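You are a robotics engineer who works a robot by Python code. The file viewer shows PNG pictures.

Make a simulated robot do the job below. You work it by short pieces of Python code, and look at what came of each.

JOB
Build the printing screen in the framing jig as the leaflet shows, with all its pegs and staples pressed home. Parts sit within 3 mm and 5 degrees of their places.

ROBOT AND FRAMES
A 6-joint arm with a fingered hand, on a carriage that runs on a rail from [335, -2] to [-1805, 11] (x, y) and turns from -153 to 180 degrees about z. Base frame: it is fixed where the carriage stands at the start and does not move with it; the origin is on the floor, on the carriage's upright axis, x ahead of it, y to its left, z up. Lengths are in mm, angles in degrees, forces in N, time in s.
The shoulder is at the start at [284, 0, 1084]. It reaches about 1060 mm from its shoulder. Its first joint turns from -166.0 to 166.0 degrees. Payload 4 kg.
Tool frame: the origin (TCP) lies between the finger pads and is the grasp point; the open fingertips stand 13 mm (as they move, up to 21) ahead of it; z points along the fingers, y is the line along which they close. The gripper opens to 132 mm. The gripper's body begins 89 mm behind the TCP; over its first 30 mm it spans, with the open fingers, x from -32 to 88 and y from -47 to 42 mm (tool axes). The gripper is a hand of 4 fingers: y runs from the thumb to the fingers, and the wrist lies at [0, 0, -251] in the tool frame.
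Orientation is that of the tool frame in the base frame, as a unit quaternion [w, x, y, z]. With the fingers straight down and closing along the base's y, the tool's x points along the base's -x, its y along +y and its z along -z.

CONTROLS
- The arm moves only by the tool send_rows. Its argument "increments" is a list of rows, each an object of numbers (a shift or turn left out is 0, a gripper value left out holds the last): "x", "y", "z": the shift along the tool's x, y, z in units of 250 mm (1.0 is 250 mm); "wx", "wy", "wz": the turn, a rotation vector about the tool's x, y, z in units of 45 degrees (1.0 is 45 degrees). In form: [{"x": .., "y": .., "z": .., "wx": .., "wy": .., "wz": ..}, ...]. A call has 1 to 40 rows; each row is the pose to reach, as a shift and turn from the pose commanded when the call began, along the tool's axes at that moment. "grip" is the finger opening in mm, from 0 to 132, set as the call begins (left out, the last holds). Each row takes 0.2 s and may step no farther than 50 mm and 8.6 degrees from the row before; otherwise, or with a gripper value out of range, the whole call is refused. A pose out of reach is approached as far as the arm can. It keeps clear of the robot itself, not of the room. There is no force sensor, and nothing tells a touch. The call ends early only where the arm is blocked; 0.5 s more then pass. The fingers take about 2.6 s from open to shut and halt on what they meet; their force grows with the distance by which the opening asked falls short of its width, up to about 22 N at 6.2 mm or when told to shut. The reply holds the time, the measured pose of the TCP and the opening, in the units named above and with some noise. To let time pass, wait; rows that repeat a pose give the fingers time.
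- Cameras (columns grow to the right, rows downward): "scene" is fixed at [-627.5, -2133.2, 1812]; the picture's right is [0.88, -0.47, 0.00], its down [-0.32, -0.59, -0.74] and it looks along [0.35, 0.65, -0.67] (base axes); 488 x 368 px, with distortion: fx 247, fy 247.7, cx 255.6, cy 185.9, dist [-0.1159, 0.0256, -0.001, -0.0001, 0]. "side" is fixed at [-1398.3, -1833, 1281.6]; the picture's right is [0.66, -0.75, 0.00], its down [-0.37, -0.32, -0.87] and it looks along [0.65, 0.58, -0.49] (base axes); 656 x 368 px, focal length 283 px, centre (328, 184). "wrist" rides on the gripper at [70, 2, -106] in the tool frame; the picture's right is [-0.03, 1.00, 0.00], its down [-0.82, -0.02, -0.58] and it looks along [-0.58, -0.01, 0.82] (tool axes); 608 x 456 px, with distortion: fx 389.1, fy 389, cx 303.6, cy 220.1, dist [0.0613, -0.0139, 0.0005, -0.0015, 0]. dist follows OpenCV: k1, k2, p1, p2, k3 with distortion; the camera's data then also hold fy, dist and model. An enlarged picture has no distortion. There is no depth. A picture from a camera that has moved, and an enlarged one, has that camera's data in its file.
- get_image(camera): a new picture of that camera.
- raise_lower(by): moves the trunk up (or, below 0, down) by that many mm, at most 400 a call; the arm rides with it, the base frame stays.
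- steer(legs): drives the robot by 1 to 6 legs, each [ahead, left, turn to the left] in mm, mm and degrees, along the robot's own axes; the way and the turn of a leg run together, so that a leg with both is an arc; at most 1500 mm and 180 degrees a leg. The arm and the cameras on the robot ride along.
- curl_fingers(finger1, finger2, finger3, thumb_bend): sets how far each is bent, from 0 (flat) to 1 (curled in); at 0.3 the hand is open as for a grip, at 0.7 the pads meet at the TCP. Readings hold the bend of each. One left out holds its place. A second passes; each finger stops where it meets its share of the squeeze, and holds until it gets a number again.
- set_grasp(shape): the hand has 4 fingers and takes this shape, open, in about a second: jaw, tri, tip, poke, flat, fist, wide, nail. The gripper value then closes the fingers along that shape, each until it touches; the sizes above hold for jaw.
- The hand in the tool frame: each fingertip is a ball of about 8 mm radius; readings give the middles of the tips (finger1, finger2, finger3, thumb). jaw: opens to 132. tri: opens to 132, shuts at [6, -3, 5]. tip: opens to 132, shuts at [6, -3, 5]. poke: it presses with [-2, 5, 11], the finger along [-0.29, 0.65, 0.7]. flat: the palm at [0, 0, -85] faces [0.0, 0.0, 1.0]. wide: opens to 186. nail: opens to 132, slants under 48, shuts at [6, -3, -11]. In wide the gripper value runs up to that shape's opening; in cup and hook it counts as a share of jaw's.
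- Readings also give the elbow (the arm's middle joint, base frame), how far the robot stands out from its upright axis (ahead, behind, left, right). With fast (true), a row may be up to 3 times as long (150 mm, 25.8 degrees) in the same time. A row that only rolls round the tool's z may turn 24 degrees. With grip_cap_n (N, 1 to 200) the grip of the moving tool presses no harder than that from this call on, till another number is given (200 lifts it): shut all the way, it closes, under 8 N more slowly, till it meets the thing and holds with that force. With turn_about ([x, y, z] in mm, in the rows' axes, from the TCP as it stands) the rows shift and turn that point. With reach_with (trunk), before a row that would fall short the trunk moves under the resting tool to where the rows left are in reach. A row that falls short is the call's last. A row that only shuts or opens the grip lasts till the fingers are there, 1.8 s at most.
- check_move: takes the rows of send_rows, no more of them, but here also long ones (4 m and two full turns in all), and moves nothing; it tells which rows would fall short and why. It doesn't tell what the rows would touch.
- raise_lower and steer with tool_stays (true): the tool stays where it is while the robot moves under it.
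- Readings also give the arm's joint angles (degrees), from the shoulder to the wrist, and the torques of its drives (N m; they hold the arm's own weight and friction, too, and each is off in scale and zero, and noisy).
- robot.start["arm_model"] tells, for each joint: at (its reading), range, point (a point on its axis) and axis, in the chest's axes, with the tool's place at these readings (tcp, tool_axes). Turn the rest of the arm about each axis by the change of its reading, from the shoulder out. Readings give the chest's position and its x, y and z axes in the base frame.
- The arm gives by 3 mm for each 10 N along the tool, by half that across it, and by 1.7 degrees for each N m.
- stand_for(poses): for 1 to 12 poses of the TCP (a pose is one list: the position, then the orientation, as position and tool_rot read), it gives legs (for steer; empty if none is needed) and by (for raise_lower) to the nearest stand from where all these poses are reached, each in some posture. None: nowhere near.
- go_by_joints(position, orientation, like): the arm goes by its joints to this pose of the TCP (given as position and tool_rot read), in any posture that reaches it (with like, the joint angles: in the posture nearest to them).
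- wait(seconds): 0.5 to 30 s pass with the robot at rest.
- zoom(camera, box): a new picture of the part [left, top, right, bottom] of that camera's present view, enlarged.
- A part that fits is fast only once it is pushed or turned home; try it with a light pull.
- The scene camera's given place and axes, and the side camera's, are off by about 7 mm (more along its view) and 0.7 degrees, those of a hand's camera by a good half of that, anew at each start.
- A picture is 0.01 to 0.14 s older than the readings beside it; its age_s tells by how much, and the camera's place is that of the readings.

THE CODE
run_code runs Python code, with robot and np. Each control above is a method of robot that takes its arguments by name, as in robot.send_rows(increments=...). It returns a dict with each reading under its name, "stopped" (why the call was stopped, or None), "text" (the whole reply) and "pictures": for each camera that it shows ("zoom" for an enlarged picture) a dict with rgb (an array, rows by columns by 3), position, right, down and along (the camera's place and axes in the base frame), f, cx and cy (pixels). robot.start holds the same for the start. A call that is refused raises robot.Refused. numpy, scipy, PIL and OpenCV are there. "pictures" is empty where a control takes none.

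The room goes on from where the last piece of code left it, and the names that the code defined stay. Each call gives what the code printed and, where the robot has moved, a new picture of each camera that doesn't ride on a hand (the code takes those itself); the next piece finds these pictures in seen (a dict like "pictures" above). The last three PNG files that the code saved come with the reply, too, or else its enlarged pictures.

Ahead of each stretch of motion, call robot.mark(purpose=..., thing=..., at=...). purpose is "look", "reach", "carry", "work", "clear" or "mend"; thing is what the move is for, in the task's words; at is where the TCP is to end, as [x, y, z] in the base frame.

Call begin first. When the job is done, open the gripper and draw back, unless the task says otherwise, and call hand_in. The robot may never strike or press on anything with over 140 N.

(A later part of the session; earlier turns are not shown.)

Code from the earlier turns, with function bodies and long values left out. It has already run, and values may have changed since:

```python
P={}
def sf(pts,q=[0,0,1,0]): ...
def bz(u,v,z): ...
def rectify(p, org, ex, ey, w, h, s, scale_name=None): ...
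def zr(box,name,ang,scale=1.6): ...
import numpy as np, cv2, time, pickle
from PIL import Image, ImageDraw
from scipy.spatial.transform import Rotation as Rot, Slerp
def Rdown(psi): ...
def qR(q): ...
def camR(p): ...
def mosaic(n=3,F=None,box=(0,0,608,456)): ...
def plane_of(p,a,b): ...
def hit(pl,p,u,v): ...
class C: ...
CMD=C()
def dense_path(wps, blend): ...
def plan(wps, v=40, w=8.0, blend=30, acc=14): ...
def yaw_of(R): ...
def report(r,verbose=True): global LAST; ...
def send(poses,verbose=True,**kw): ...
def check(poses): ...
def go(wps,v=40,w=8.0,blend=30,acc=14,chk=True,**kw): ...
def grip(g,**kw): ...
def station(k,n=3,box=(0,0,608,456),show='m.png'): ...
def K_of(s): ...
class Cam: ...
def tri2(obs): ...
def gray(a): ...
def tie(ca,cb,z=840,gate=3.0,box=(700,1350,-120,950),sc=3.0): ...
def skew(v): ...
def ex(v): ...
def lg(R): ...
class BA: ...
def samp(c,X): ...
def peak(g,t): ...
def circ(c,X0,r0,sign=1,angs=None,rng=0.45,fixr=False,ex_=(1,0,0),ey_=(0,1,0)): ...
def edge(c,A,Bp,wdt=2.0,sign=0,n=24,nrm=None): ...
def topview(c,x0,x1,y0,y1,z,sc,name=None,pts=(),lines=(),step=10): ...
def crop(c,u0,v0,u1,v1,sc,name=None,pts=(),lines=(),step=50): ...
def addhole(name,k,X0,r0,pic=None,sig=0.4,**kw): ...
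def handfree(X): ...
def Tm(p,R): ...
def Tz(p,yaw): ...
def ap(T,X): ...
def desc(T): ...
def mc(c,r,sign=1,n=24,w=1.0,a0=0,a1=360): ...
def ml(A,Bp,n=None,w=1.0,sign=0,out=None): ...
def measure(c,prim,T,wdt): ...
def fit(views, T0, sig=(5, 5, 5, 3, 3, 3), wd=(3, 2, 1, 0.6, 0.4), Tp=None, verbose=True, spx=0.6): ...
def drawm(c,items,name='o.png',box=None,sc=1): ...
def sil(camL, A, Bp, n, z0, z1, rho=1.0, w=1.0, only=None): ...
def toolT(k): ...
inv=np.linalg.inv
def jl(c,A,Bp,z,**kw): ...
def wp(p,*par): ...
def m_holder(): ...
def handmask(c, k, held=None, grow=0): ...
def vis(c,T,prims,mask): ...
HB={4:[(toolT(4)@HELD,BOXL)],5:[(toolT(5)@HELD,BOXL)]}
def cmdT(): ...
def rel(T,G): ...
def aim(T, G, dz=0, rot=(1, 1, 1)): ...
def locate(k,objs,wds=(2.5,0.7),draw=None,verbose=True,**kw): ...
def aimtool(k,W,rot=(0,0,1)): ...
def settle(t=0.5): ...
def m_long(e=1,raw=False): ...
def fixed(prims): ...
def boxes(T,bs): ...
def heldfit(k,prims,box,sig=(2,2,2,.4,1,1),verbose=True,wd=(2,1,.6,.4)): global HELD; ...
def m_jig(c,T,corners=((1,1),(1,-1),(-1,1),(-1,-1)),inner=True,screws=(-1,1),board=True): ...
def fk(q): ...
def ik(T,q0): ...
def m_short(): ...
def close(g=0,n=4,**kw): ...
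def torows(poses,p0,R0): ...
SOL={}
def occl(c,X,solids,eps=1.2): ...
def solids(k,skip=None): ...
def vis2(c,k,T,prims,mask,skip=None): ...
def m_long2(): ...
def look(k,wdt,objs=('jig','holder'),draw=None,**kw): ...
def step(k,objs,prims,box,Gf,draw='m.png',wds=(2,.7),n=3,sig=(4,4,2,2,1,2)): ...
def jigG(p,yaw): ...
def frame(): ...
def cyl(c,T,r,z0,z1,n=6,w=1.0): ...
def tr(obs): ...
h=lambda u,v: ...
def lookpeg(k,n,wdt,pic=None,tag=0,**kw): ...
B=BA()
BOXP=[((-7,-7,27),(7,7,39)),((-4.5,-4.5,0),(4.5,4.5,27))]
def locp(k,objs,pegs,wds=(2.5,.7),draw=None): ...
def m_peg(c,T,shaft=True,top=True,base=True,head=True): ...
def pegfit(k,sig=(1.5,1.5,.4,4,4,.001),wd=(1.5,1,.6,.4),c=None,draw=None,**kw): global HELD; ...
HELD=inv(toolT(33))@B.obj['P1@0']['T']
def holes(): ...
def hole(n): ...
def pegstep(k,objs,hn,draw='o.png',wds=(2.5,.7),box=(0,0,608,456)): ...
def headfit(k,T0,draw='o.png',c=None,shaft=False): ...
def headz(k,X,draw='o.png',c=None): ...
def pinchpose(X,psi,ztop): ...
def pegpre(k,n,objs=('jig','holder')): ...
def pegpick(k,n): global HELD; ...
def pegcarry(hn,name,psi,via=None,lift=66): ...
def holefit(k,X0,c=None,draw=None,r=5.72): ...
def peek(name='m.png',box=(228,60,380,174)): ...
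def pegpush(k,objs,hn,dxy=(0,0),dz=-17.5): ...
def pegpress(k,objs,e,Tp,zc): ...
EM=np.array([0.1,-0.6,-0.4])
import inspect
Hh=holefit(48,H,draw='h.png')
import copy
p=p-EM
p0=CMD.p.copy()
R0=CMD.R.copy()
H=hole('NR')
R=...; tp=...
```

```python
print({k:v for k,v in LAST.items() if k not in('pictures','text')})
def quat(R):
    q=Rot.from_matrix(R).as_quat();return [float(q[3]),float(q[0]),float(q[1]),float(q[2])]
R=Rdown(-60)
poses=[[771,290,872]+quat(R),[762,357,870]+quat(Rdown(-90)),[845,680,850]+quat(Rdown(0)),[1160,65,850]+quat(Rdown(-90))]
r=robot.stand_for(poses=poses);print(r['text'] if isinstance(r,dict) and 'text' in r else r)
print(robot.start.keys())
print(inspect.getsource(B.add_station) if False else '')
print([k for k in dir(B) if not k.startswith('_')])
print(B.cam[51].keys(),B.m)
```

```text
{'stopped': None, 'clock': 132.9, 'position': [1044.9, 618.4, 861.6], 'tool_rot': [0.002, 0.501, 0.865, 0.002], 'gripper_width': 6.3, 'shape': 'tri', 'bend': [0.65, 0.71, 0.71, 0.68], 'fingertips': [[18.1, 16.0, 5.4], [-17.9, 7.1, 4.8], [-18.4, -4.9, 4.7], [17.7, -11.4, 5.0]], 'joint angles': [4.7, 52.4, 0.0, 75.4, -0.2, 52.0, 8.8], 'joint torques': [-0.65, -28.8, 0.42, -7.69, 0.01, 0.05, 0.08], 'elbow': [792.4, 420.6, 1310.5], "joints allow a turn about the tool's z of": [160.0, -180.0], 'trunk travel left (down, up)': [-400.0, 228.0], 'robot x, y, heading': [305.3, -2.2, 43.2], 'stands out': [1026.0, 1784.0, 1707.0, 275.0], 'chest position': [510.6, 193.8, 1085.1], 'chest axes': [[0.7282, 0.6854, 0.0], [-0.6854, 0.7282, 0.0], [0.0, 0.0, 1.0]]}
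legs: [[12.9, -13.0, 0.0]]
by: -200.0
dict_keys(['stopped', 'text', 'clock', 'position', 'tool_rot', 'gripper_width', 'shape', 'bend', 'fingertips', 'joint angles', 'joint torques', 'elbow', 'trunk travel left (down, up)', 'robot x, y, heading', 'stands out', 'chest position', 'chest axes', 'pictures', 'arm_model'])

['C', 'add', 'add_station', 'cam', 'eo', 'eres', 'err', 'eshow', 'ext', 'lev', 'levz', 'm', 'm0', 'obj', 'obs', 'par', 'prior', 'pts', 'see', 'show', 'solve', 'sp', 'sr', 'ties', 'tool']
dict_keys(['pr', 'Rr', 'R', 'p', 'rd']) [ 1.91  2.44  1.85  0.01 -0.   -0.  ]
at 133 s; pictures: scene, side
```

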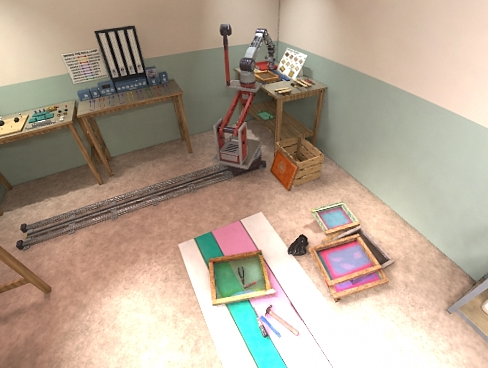

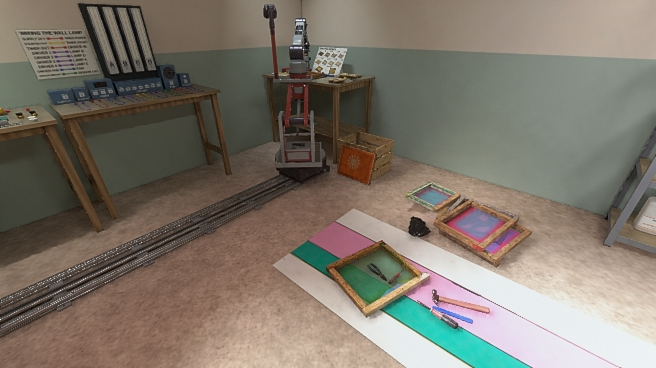

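```python
SOL['P2@0']=(SOL['P2@0'][0],0,51)
H=hole('NR');R=Rdown(-60);tp=H-R@HELD[:3,3]-EM
robot.mark(purpose='carry',thing='fourth peg',at=list((tp-[0,0,18]).round(1)))
r0=go([(CMD.p+[0,0,78],CMD.R)],v=20)
h=np.radians(43.27);d=np.array([-55,0.33])
r1=robot.steer(legs=[[float(d@[np.cos(h),np.sin(h)]),float(d@[-np.sin(h),np.cos(h)]),0.0]])
for r in (r0,r1): print({k:r[k] for k in ('stopped','clock','position','tool_rot','robot x, y, heading','chest position','chest axes','joint angles','gripper_width')})
```

```text
t 134.5 cmd [1045.5  617.8  939. ] yaw -60.00 | dp [-1.9  0.3  1.3] dr [ 0.08 -0.31 -0.16] | w 6.2 stopped None chest [510.6, 193.8, 1085.1] 
   tips [[18.1, 16.0, 5.4], [-18.2, 6.2, 4.2], [-18.4, -4.9, 4.7], [17.7, -11.4, 5.0]] 
   q [4.7, 46.8, 0.0, 73.5, -0.2, 59.6, 8.8] tau [-0.67, -27.57, 0.09, -8.31, -0.01, 0.16, 0.06]
{'stopped': None, 'clock': 134.5, 'position': [1043.6, 618.1, 940.3], 'tool_rot': [0.002, 0.501, 0.865, 0.002], 'robot x, y, heading': [305.3, -2.2, 43.2], 'chest position': [510.6, 193.8, 1085.1], 'chest axes': [[0.7282, 0.6854, 0.0], [-0.6854, 0.7282, 0.0], [0.0, 0.0, 1.0]], 'joint angles': [4.7, 46.8, 0.0, 73.5, -0.2, 59.6, 8.8], 'gripper_width': 6.2}
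{'stopped': None, 'clock': 135.7, 'position': [990.9, 616.7, 938.1], 'tool_rot': [0.002, 0.502, 0.865, 0.002], 'robot x, y, heading': [247.5, -2.0, 43.2], 'chest position': [456.0, 193.7, 1085.2], 'chest axes': [[0.7293, 0.6842, 0.0], [-0.6842, 0.7293, 0.0], [0.0, 0.0, 1.0]], 'joint angles': [4.7, 46.8, 0.0, 73.5, -0.2, 59.6, 8.8], 'gripper_width': 6.2}
at 136 s; pictures: scene, side
```

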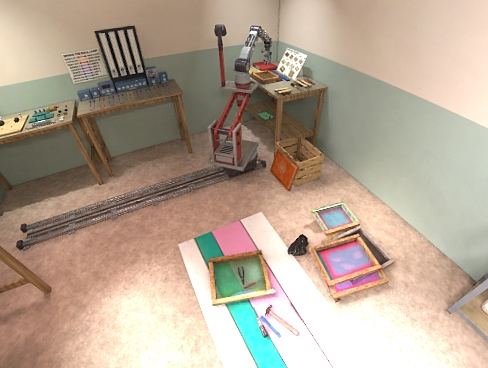

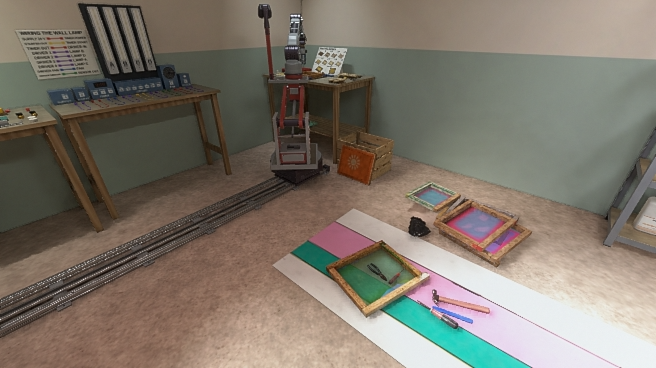

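```python
A0=np.array(r0['chest axes']).T;A1=np.array(r1['chest axes']).T;D=A1@A0.T
a=np.arctan2(D[1,0],D[0,0]);D=ex(np.array([0,0,a]));print(np.degrees(a))
CMD.p=np.array(r1['chest position'])*[1,1,0]+D@(CMD.p-np.array(r0['chest position'])*[1,1,0]);CMD.R=D@CMD.R
print(CMD.p)
print(check([(CMD.p,CMD.R)]))
r=go([(tp+[0,0,36],R),(tp+[0,0,5.5],R)],v=[36,10],blend=20)
T,H=pegstep(53,('jig','L2','S2'),'NR')
print(desc(T)); Hh=holefit(53,H,draw='h.png'); print(Hh,H,T[:3,3]-Hh)
```

```text
-0.09326232911953963
[991.58 616.82 938.97]
every row is in reach
fingertips at the last pose, as now bent (base frame): [[996.0, 641.0, 934.0], [1006.0, 605.0, 936.0], [996.0, 599.0, 934.0], [973.0, 627.0, 934.0]]
t 139.6 cmd [771.9 288.5 908.3] yaw -60.00 | dp [-1.   2.1 -1.3] dr [ 0.08 -0.31 -0.26] | w 6.6 stopped None chest [455.7, 193.8, 1085.2] 
   tips [[18.1, 16.0, 5.4], [-18.2, 6.2, 4.2], [-18.4, -4.9, 4.7], [18.2, -9.4, 4.0]] 
   q [25.9, 13.8, 0.0, 142.3, -0.2, 23.6, -12.3] tau [-1.05, -12.04, 0.24, -4.86, -0.11, 0.18, 0.12]
cam in cmd tool [  71.08    2.03 -105.89] [-0.23 -0.04  0.27]
mount [1.9  2.43 1.85] [ 0.81 -0.19 -0.09]
53 -rep [-0.54 -0.18 -0.89] [0.01 0.01 0.05] -read [ 0.36 -0.76  0.14]  tool-cmd [-0.61  1.31 -1.17] [ 0.09 -0.21 -0.22]
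('jig', 53, 0) [(16, -0.4), (3, 3.6)]
('L2', 53, 0) [(5, 3.5), (11, 0.3), (9, 1.5), (7, 4.3)]
('S2', 53, 0) [(8, 2.7), (7, 0.2), (8, -1.6), (40, -0.1)]
p [765.14 306.29 901.68] rpy [1.67 7.13 0.13] | n 54 med px 0.44 inl 0.87 sd [0.08 0.11 0.26 0.2  0.17 0.  ]
   per prim [(6, 0.2), (6, 0.5), (14, 0.3), (14, 0.5), (14, -0.1)]
base-hole [-0.86  2.32  4.2 ] vs upper [-1.41  2.11  4.1 ] top in tool [16.89  3.32  0.51]
p [760.92 307.27 867.95] rpy [1.67 7.13 0.13]
Traceback (most recent call last):
  File "code91", line 8, in <module>
    print(desc(T)); Hh=holefit(53,H,draw='h.png'); print(Hh,H,T[:3,3]-Hh)
                       ~~~~~~~^^^^^^^^^^^^^^^^^^^
  File "code73", line 7, in holefit
    T=fit([(c,vis(c,T0,[q],mk))],T0,sig=(3,3,.01,.01,.01,.001),wd=(2,1.2,.6,.4),verbose=2)
ValueError: need at least one array to concatenate
at 140 s; pictures: scene, side, m.png, o.png
```

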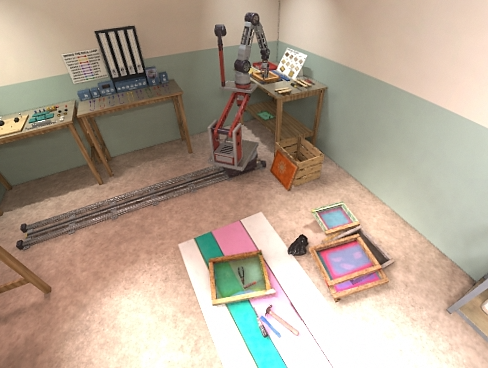

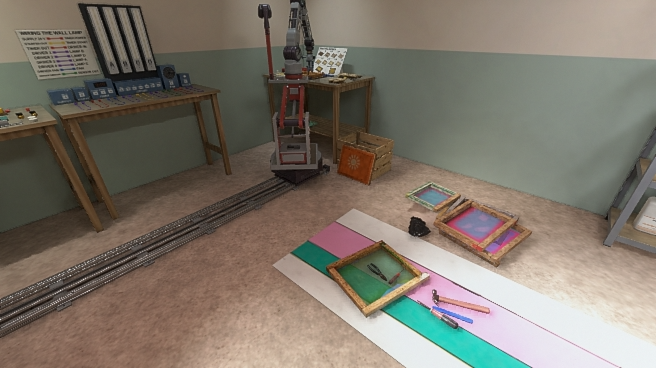

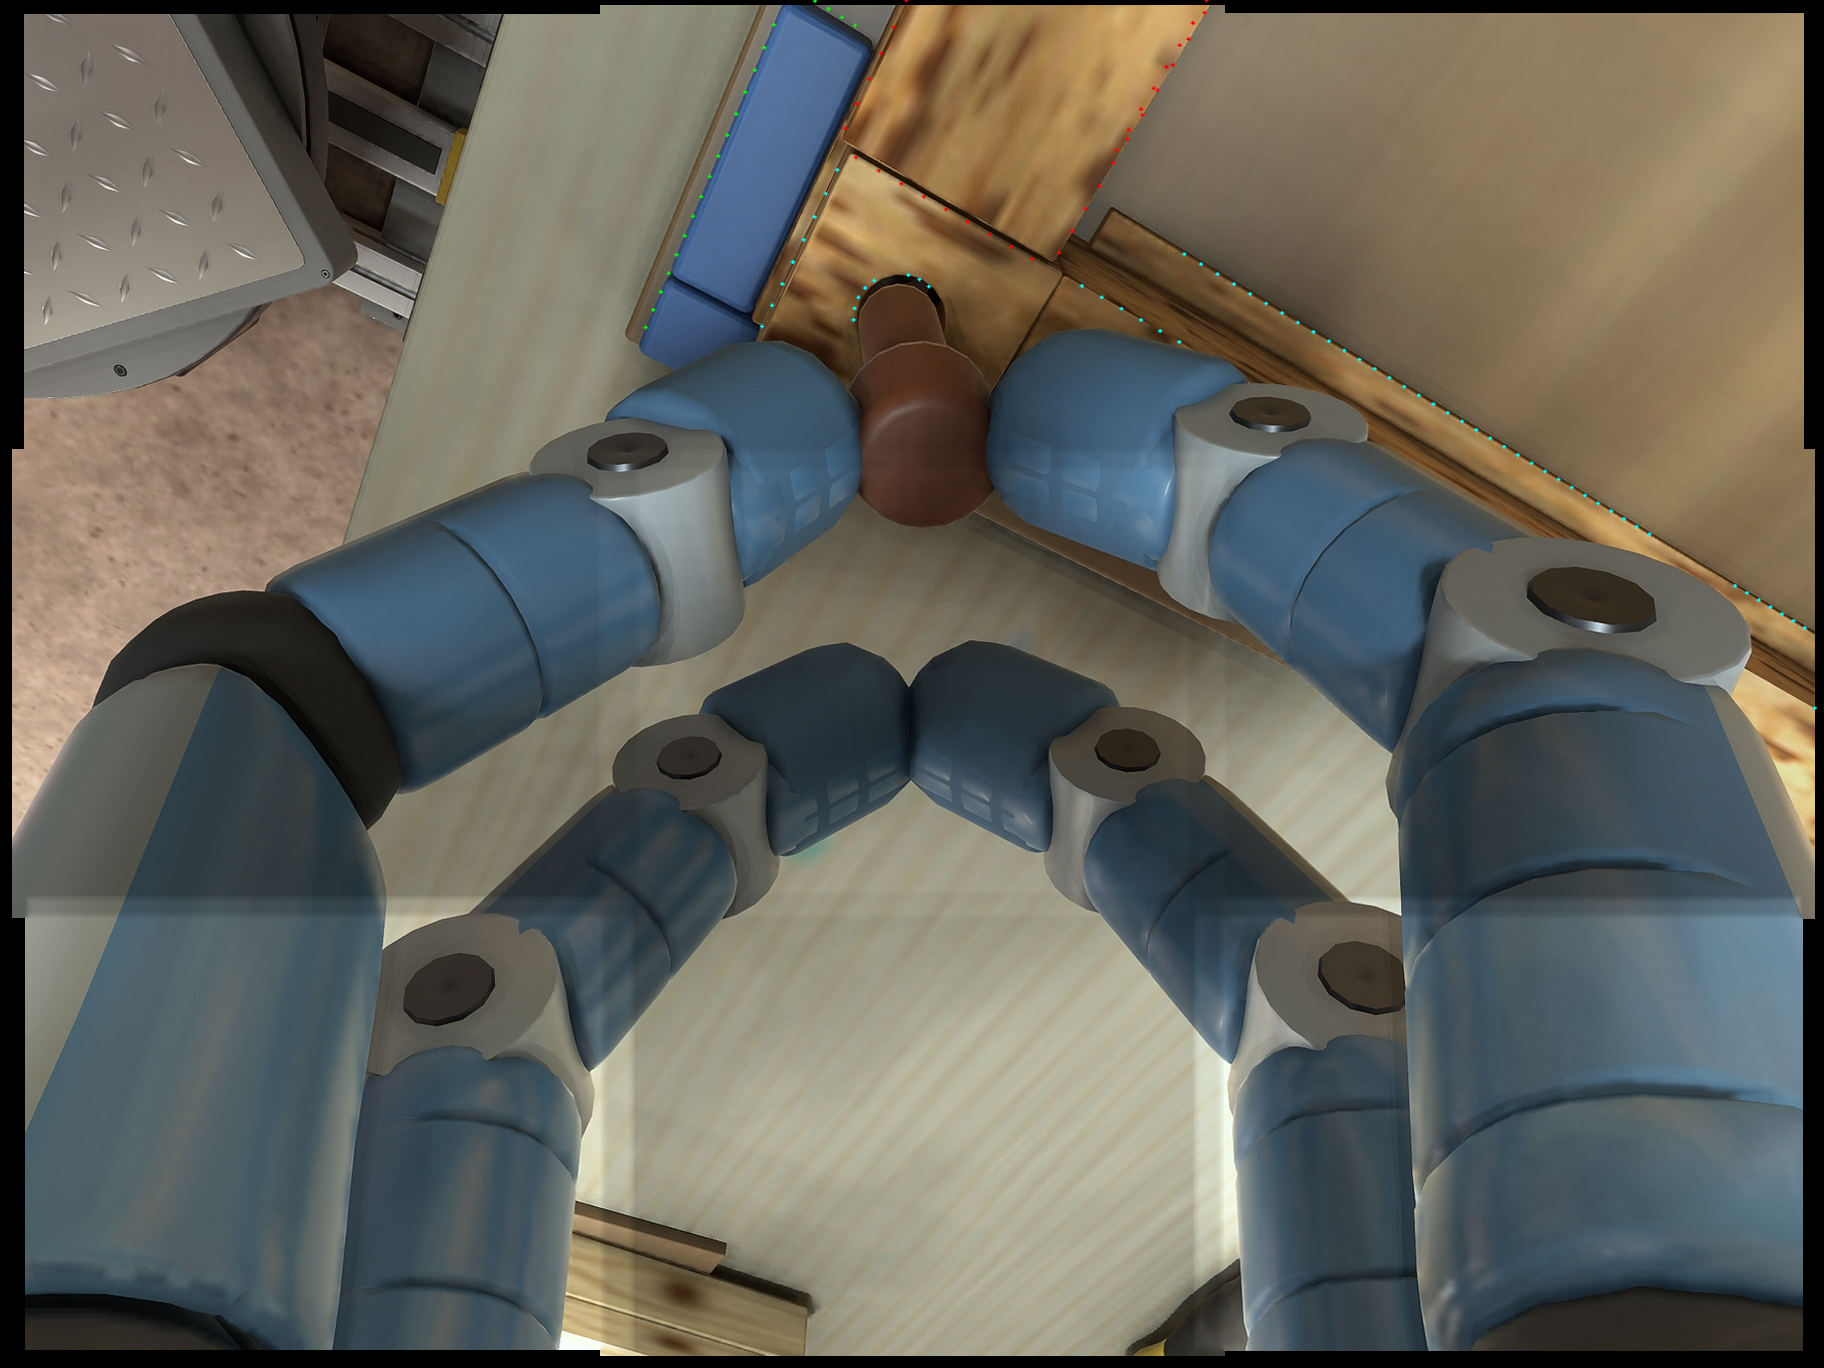

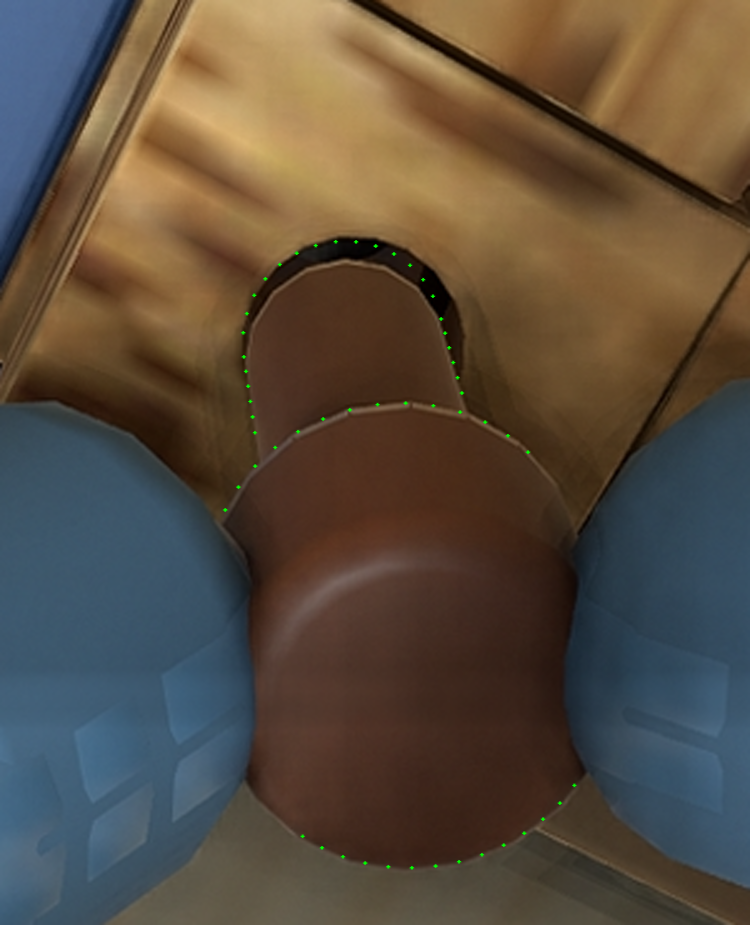

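```python
c=B.C(53);T=toolT(53)@HELD
O=Tz([0,0,34],0);Th=T@O
Th[:3,:3]=ex(np.radians([-0.3,4.8,0]));HELD=inv(toolT(53))@Th@inv(O)
mk=handmask(c,53,None,grow=-3);T0=toolT(53)@HELD
pr=vis(c,T0,fixed(m_peg(c,T0)),mk);pr=[dict(p,X=p['X']-[0,0,34]) for p in pr]
T=fit([(c,pr)],T0@O,sig=(1,1,.4,2,2,.001),wd=(.7,.5,.4),verbose=2)@inv(O);HELD=inv(toolT(53))@T
T0=Tz([H[0],H[1],B.levz['bartop']+12],0)
q=mc((0,0,0),5.72,n=30,a0=30,a1=190,sign=0)
Th=fit([(c,[q])],T0,sig=(3,3,.01,.01,.01,.001),wd=(.9,.6,.4),verbose=2)
u=c.proj(H)[0].astype(int);drawm(c,[(T@O,pr),(Th,[q])],'h.png',box=(u[0]-150,u[1]-120,u[0]+150,u[1]+240),sc=3)
print(desc(T),T[:3,3]-Th[:3,3])
```

```text
p [765.08 306.39 901.82] rpy [0.14 5.91 0.03] | n 48 med px 0.11 inl 1.00 sd [0.09 0.11 0.26 0.15 0.16 0.  ]
   per prim [(5, -0.2), (6, -0.2), (12, -0.0), (11, -0.0), (14, 0.0)]
p [762.79 305.25 863.84] rpy [-0.  0.  0.] | n 30 med px 0.11 inl 1.00 sd [0.04 0.04 0.01 0.01 0.01 0.  ]
   per prim [(30, -0.0)]
p [761.57 306.47 868.  ] rpy [0.14 5.91 0.03] [-1.21  1.21  4.17]
at 140 s; pictures: h.png
```

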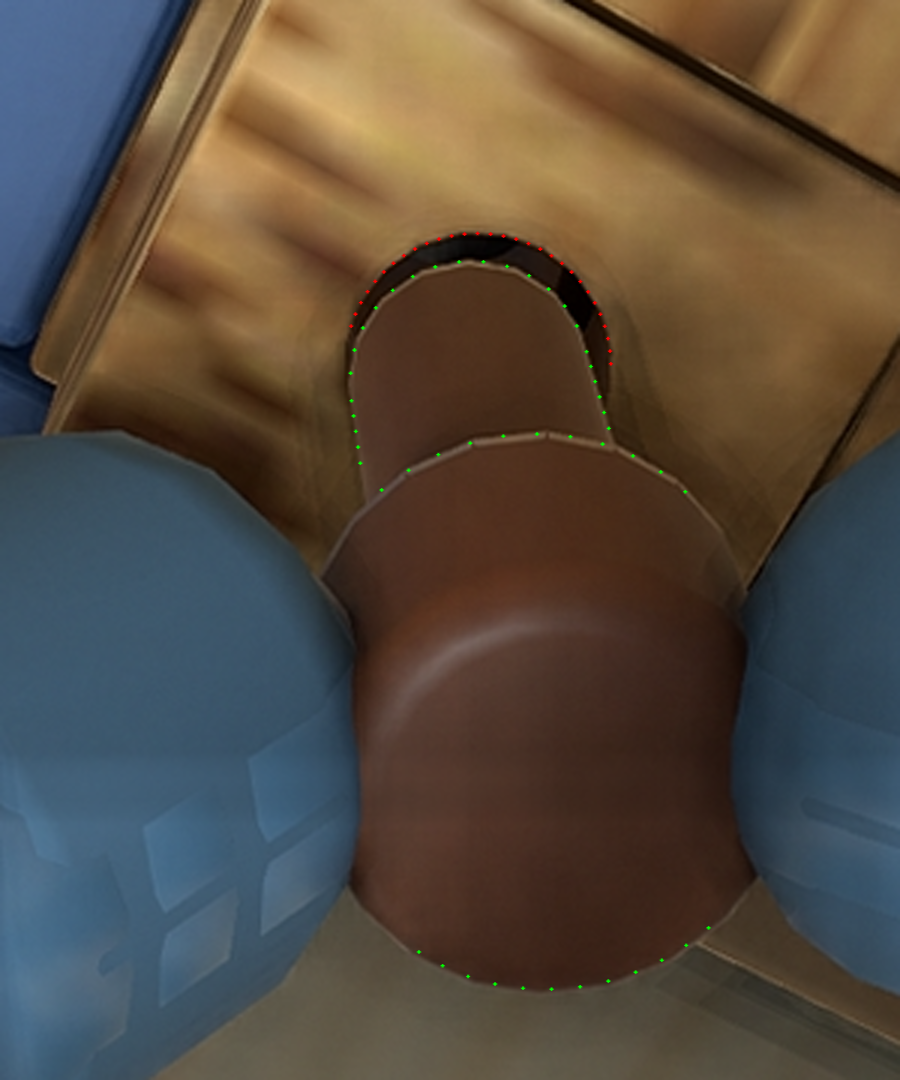

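```python
def pegrel(k,H,a0=30,a1=190,draw='h.png',objs=('jig',)):
    global HELD
    s=station(k,show=None);B.add_station(k,s);HB[k]=boxes(toolT(k)@HELD,BOXP)
    locate(k,objs,wds=(1.5,.7),verbose=False)
    c=B.C(k);O=Tz([0,0,34],0);mk=handmask(c,k,None,grow=-3);T0=toolT(k)@HELD
    pr=vis(c,T0,fixed(m_peg(c,T0)),mk);pr=[dict(p,X=p['X']-[0,0,34]) for p in pr]
    T=fit([(c,pr)],T0@O,sig=(1,1,.4,2,2,.001),wd=(.5,.4),verbose=2)@inv(O);HELD=inv(toolT(k))@T
    T0=Tz([H[0],H[1],B.levz['bartop']+12],0)
    q=mc((0,0,0),5.72,n=30,a0=a0,a1=a1,sign=0)
    Th=fit([(c,[q])],T0,sig=(3,3,.01,.01,.01,.001),wd=(.6,.4),verbose=2)
    u=c.proj(H)[0].astype(int);drawm(c,[(T@O,pr),(Th,[q])],draw,box=(u[0]-150,u[1]-120,u[0]+150,u[1]+240),sc=3)
    print(desc(T),T[:3,3]-Th[:3,3]);return T,Th[:3,3]
Hh=Th[:3,3].copy()
r=go([(CMD.p+[1.2,-1.3,-1.8],CMD.R)],v=3)
T,Hh=pegrel(54,Hh,objs=('jig','S2'))
```

```text
t 140.1 cmd [773.1 287.2 906.5] yaw -60.00 | dp [-0.1  1.7 -1.2] dr [ 0.08 -0.31 -0.16] | w 6.6 stopped None chest [455.6, 193.7, 1085.3] 
   tips [[18.1, 16.0, 5.4], [-18.2, 6.2, 4.2], [-18.4, -4.9, 4.7], [18.2, -9.4, 4.0]] 
   q [26.3, 14.2, 0.0, 142.3, -0.2, 23.3, -12.8] tau [-0.66, -12.81, -0.04, -4.52, 0.01, 0.02, 0.08]
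cam in cmd tool [  70.66    0.76 -105.29] [-0.33 -0.07  0.25]
p [766.18 304.64 900.01] rpy [0.14 5.81 0.06] | n 46 med px 0.11 inl 1.00 sd [0.1  0.11 0.27 0.15 0.18 0.  ]
   per prim [(5, -0.3), (6, -0.2), (11, 0.0), (10, 0.0), (14, 0.0)]
p [762.71 305.26 863.86] rpy [ 0. -0. -0.] | n 30 med px 0.11 inl 1.00 sd [0.04 0.04 0.01 0.01 0.01 0.  ]
   per prim [(30, -0.0)]
p [762.73 304.72 866.19] rpy [0.14 5.81 0.06] [ 0.02 -0.54  2.33]
at 140 s; pictures: scene, side, h.png
```

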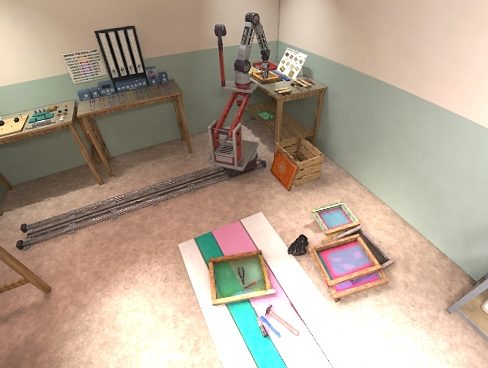

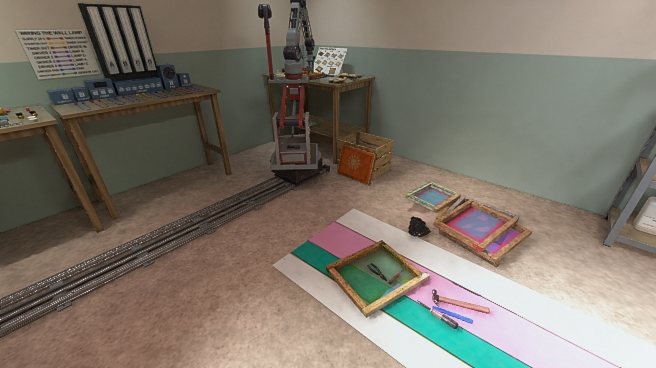

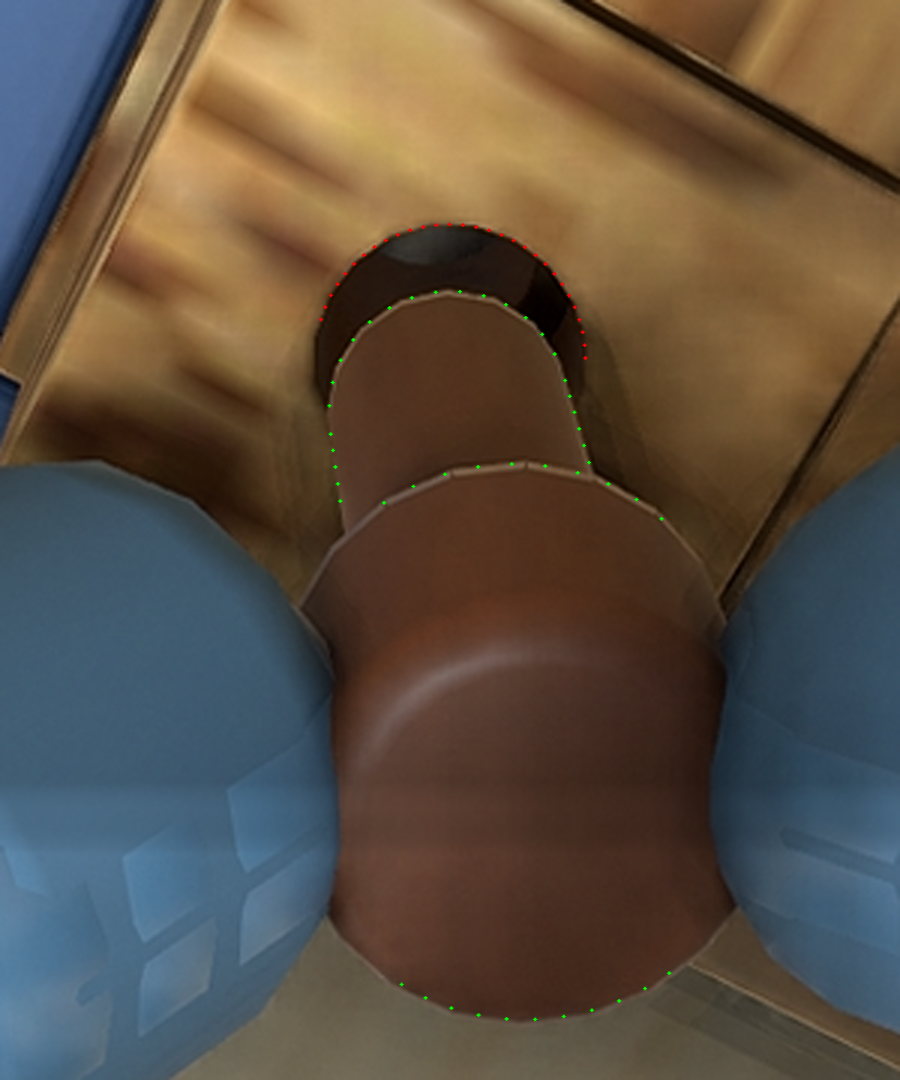

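```python
r=go([(CMD.p+[-0.2,0.35,-7.5],CMD.R)],v=3.5)
p=peek()
```

```text
t 141.2 cmd [772.9 287.6 899. ] yaw -60.00 | dp [-0.8  1.9  0.7] dr [ 0.08 -0.31 -0.26] | w 6.6 stopped None chest [455.6, 193.8, 1085.2] 
   tips [[18.1, 16.0, 5.4], [-18.2, 6.2, 4.2], [-18.4, -4.9, 4.7], [18.2, -9.4, 4.0]] 
   q [26.2, 15.2, 0.0, 142.4, -0.2, 22.1, -12.6] tau [-1.35, -12.82, 0.18, -4.66, 0.0, 0.03, 0.09]
at 141 s; pictures: scene, side, m.png
```

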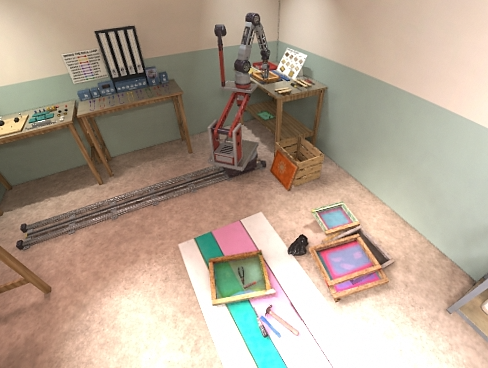

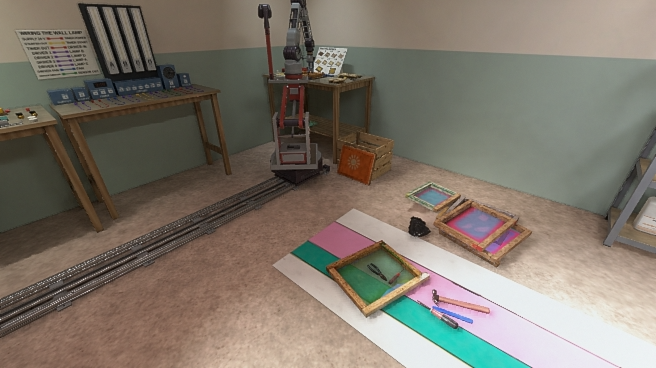

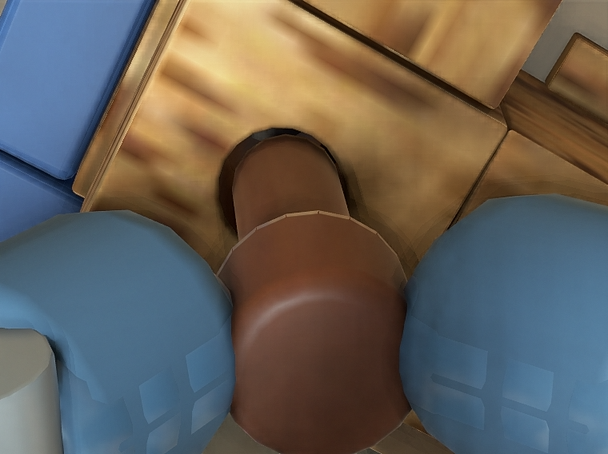

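```python
robot.mark(purpose='work',thing='fourth peg',at=[769.6,287.6,879.5])
Tp,e=pegpush(55,('jig','S2'),'NR',dxy=(-3.3,0),dz=-19.5)
```

```text
t 142.6 cmd [769.6 287.6 879.5] yaw -60.00 | dp [-0.1  1.5  3.4] dr [ 0.24 -0.27 -0.26] | w 6.6 stopped None chest [454.8, 193.2, 1084.3] 
   tips [[18.3, 14.6, 4.3], [-18.2, 6.2, 4.2], [-18.1, -4.8, 3.9], [18.5, -9.7, 5.6]] 
   q [26.2, 17.6, 0.0, 143.3, 0.6, 18.9, -13.4] tau [-0.94, -10.13, 0.05, -2.56, 0.01, -0.12, 0.02]
t 144.3 cmd [769.6 287.6 902.5] yaw -60.00 | dp [-0.3  1.4 -1.5] dr [ 0.14 -0.21 -0.26] | w 27.3 stopped None chest [455.0, 193.3, 1084.1] 
   tips [[17.9, 21.5, 4.4], [-18.3, 20.7, 5.0], [-17.9, -20.4, 5.0], [18.2, -20.4, 5.0]] 
   q [26.2, 14.5, 0.0, 142.9, -0.2, 22.4, -12.6] tau [-1.08, -12.5, 0.1, -4.82, -0.06, 0.15, 0.11]
cam in cmd tool [  70.41    1.88 -105.4 ] [-0.26 -0.16  0.31]
p [762.16 305.65 880.63] rpy [ 0.31 -0.03 -0.  ] | n 40 med px 0.29 inl 0.90 sd [0.09 0.14 0.42 0.45 0.44 0.  ]
   per prim [(6, 1.3), (6, 0.4), (14, -0.1), (14, -0.2)]
depth [  0.31   0.86 -17.12] top in tool [18.76  2.31 15.94]
at 144 s; pictures: scene, side, o.png
```

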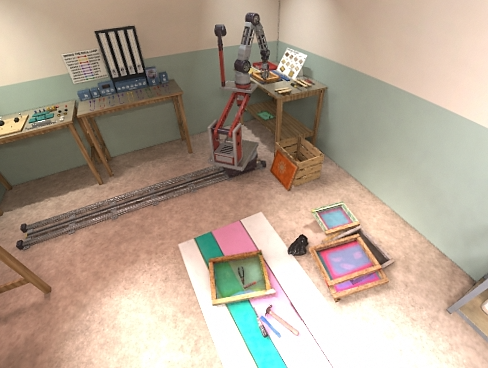

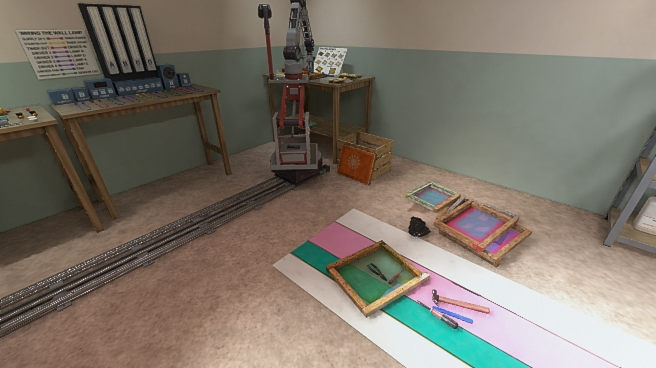

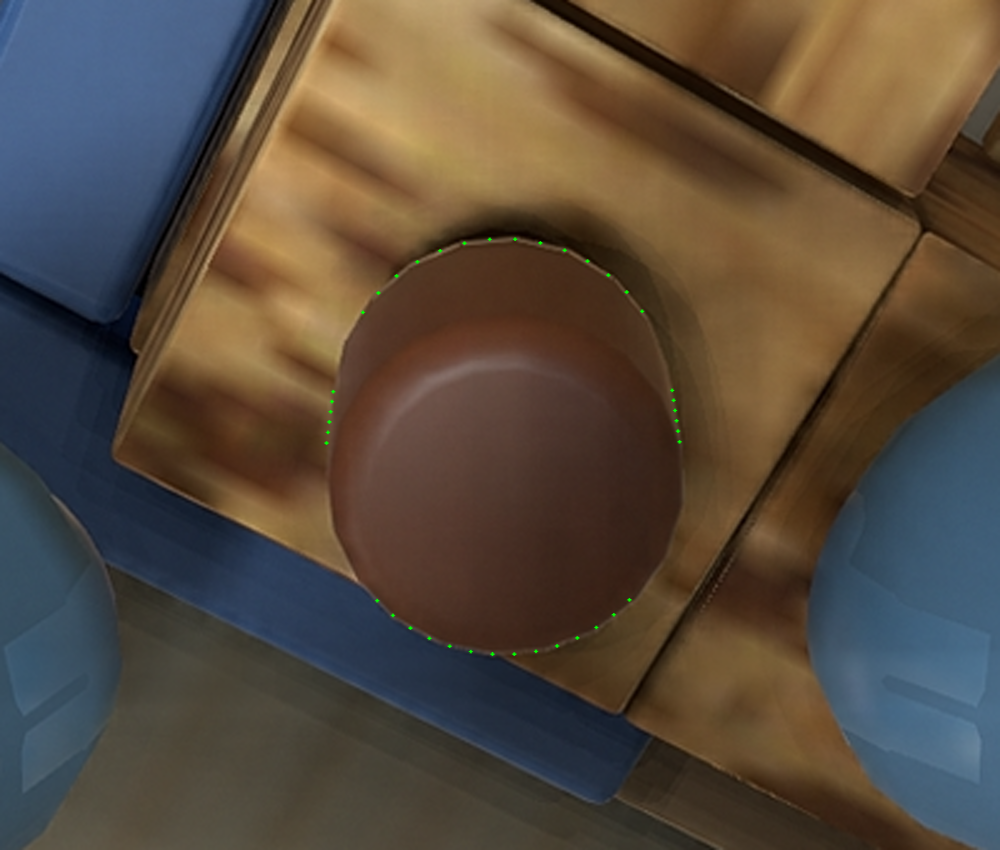

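```python
robot.mark(purpose='work',thing='fourth peg',at=[771.5,289.5,886.5])
pegpress(56,('jig','S2'),e,Tp,875)
```

```text
t 147.7 cmd [771.5 289.5 875. ] yaw -60.00 | dp [-0.8  1.6 11.2] dr [ 0.82  0.05 -0.  ] | w 0.0 stopped None chest [454.4, 191.7, 1084.4] 
   tips [[17.6, 4.0, 3.8], [-18.4, 6.5, 5.4], [-18.5, -3.4, 4.4], [17.6, -6.7, 5.2]] 
   q [26.5, 17.4, 0.0, 142.8, 2.2, 19.7, -15.3] tau [-1.76, -1.28, 0.06, -0.56, 0.15, -1.09, 0.23]
cam in cmd tool [  69.51    0.92 -118.8 ] [-0.32  0.8   0.04]
tool [771.06 290.23 886.64]
gap under head [np.float64(-1.91), np.float64(-1.83), np.float64(-1.64), np.float64(7.09), np.float64(10.06)]
at 148 s; pictures: scene, side, o.png
```

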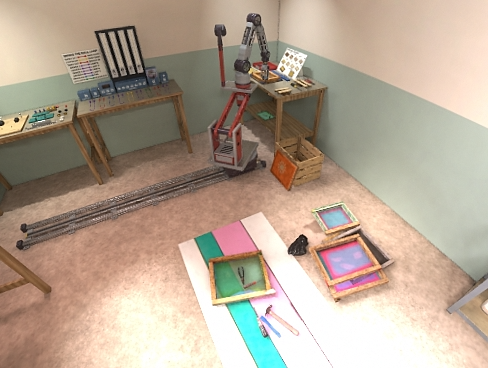

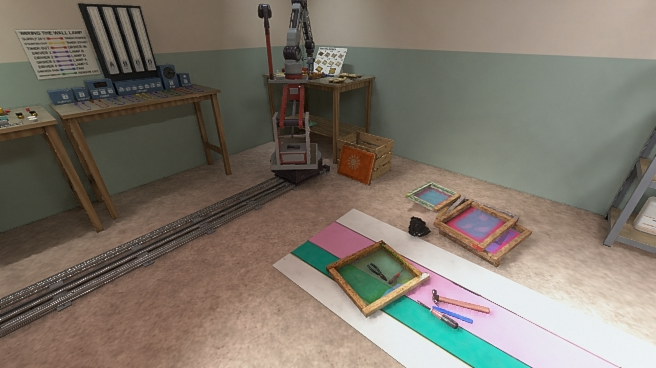

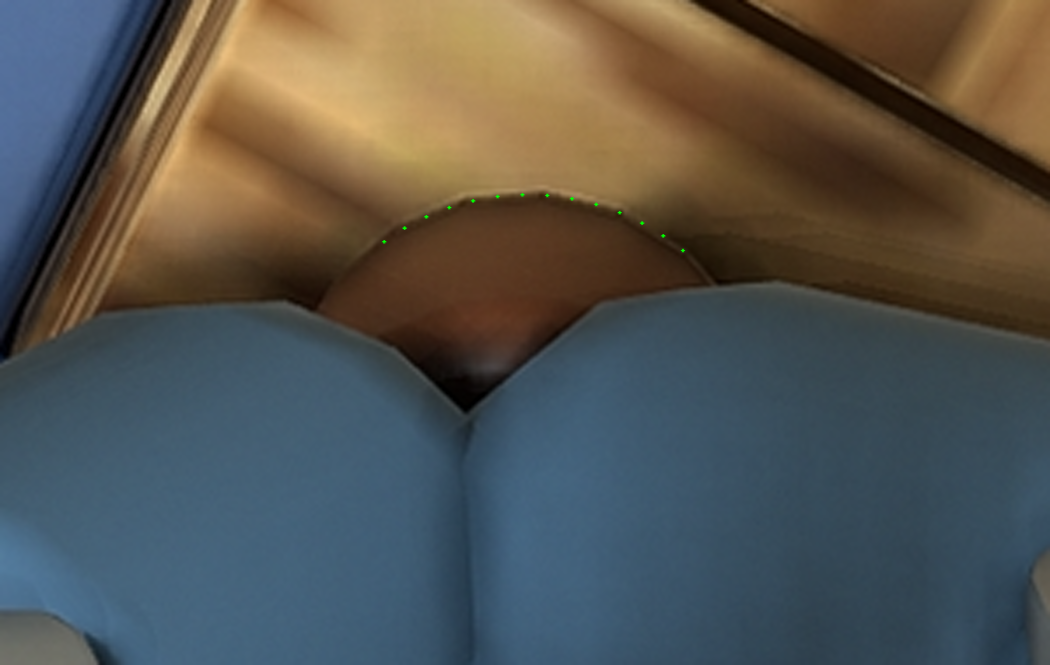

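```python
B.obj['P4']=copy.deepcopy(B.obj['P1']);B.obj['P4']['T']=Tz([Tp[0,3],Tp[1,3],836.8],0);SOL['P4']=(SOL['P1'][0],57,1e9)
for k in sorted(B.cam):
    c=B.C(k);X=np.array([[845,680,840],[845,775,825],[845,870,840]]);u=c.proj(X);d=(X-c.p)@c.R[:,2]
    ok=[(0<a<c.rgb.shape[1] and 0<b<c.rgb.shape[0] and z>0) for (a,b),z in zip(u,d)]
    if any(ok): print(k,c.p.round(0),ok,u.round(0).tolist(),c.rgb.shape)
print(P.keys())
```

```text
Traceback (most recent call last):
  File "code97", line 3, in <module>
    c=B.C(k);X=np.array([[845,680,840],[845,775,825],[845,870,840]]);u=c.proj(X);d=(X-c.p)@c.R[:,2]
KeyError: 0
at 148 s; pictures: none, as the robot has not moved
```

```python
for k in sorted(B.cam,key=str):
    try: c=B.C(k)
    except Exception as ex_: print(k,'none');continue
    X=np.array([[845,680,840],[845,775,825],[845,870,840]]);u=c.proj(X);d=(X-c.p)@c.R[:,2]
    ok=[bool(0<a<c.rgb.shape[1] and 0<b<c.rgb.shape[0] and z>0) for (a,b),z in zip(u,d)]
    if any(ok): print(k,c.p.round(0),ok,u.round(0).tolist(),c.rgb.shape)
print(P.keys())
```

```text
0 none
1 [ 822.  211. 1244.] [True, True, False] [[1667.0, 760.0], [1749.0, 841.0], [1856.0, 955.0]] (1368, 1824, 3)
19 [802. 584. 985.] [True, False, False] [[1781.0, 280.0], [2499.0, 239.0], [3562.0, 267.0]] (1368, 1824, 3)
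5 [ 969.  372. 1035.] [True, True, False] [[1378.0, 1148.0], [1309.0, 1270.0], [1278.0, 1441.0]] (1368, 1824, 3)
dict_keys(['w0', 'w0a', 'w0b', 'sd0', 'sc0', 'w1', 'w1pegs', 'w1bars', 'w1st', 'w1jig', 'st40'])
at 148 s; pictures: none, as the robot has not moved
```

```python
c=B.C(1);Image.fromarray(c.rgb[500:1200,1400:1824]).resize((848,1400),Image.LANCZOS).save('a.png')
c=B.C(5);Image.fromarray(c.rgb[950:1368,1000:1824]).resize((1648,836),Image.LANCZOS).save('b.png')
c=B.C(19);Image.fromarray(c.rgb[0:900,1200:1824]).save('c.png')
```

```text
at 148 s; pictures: a.png, b.png, c.png
```

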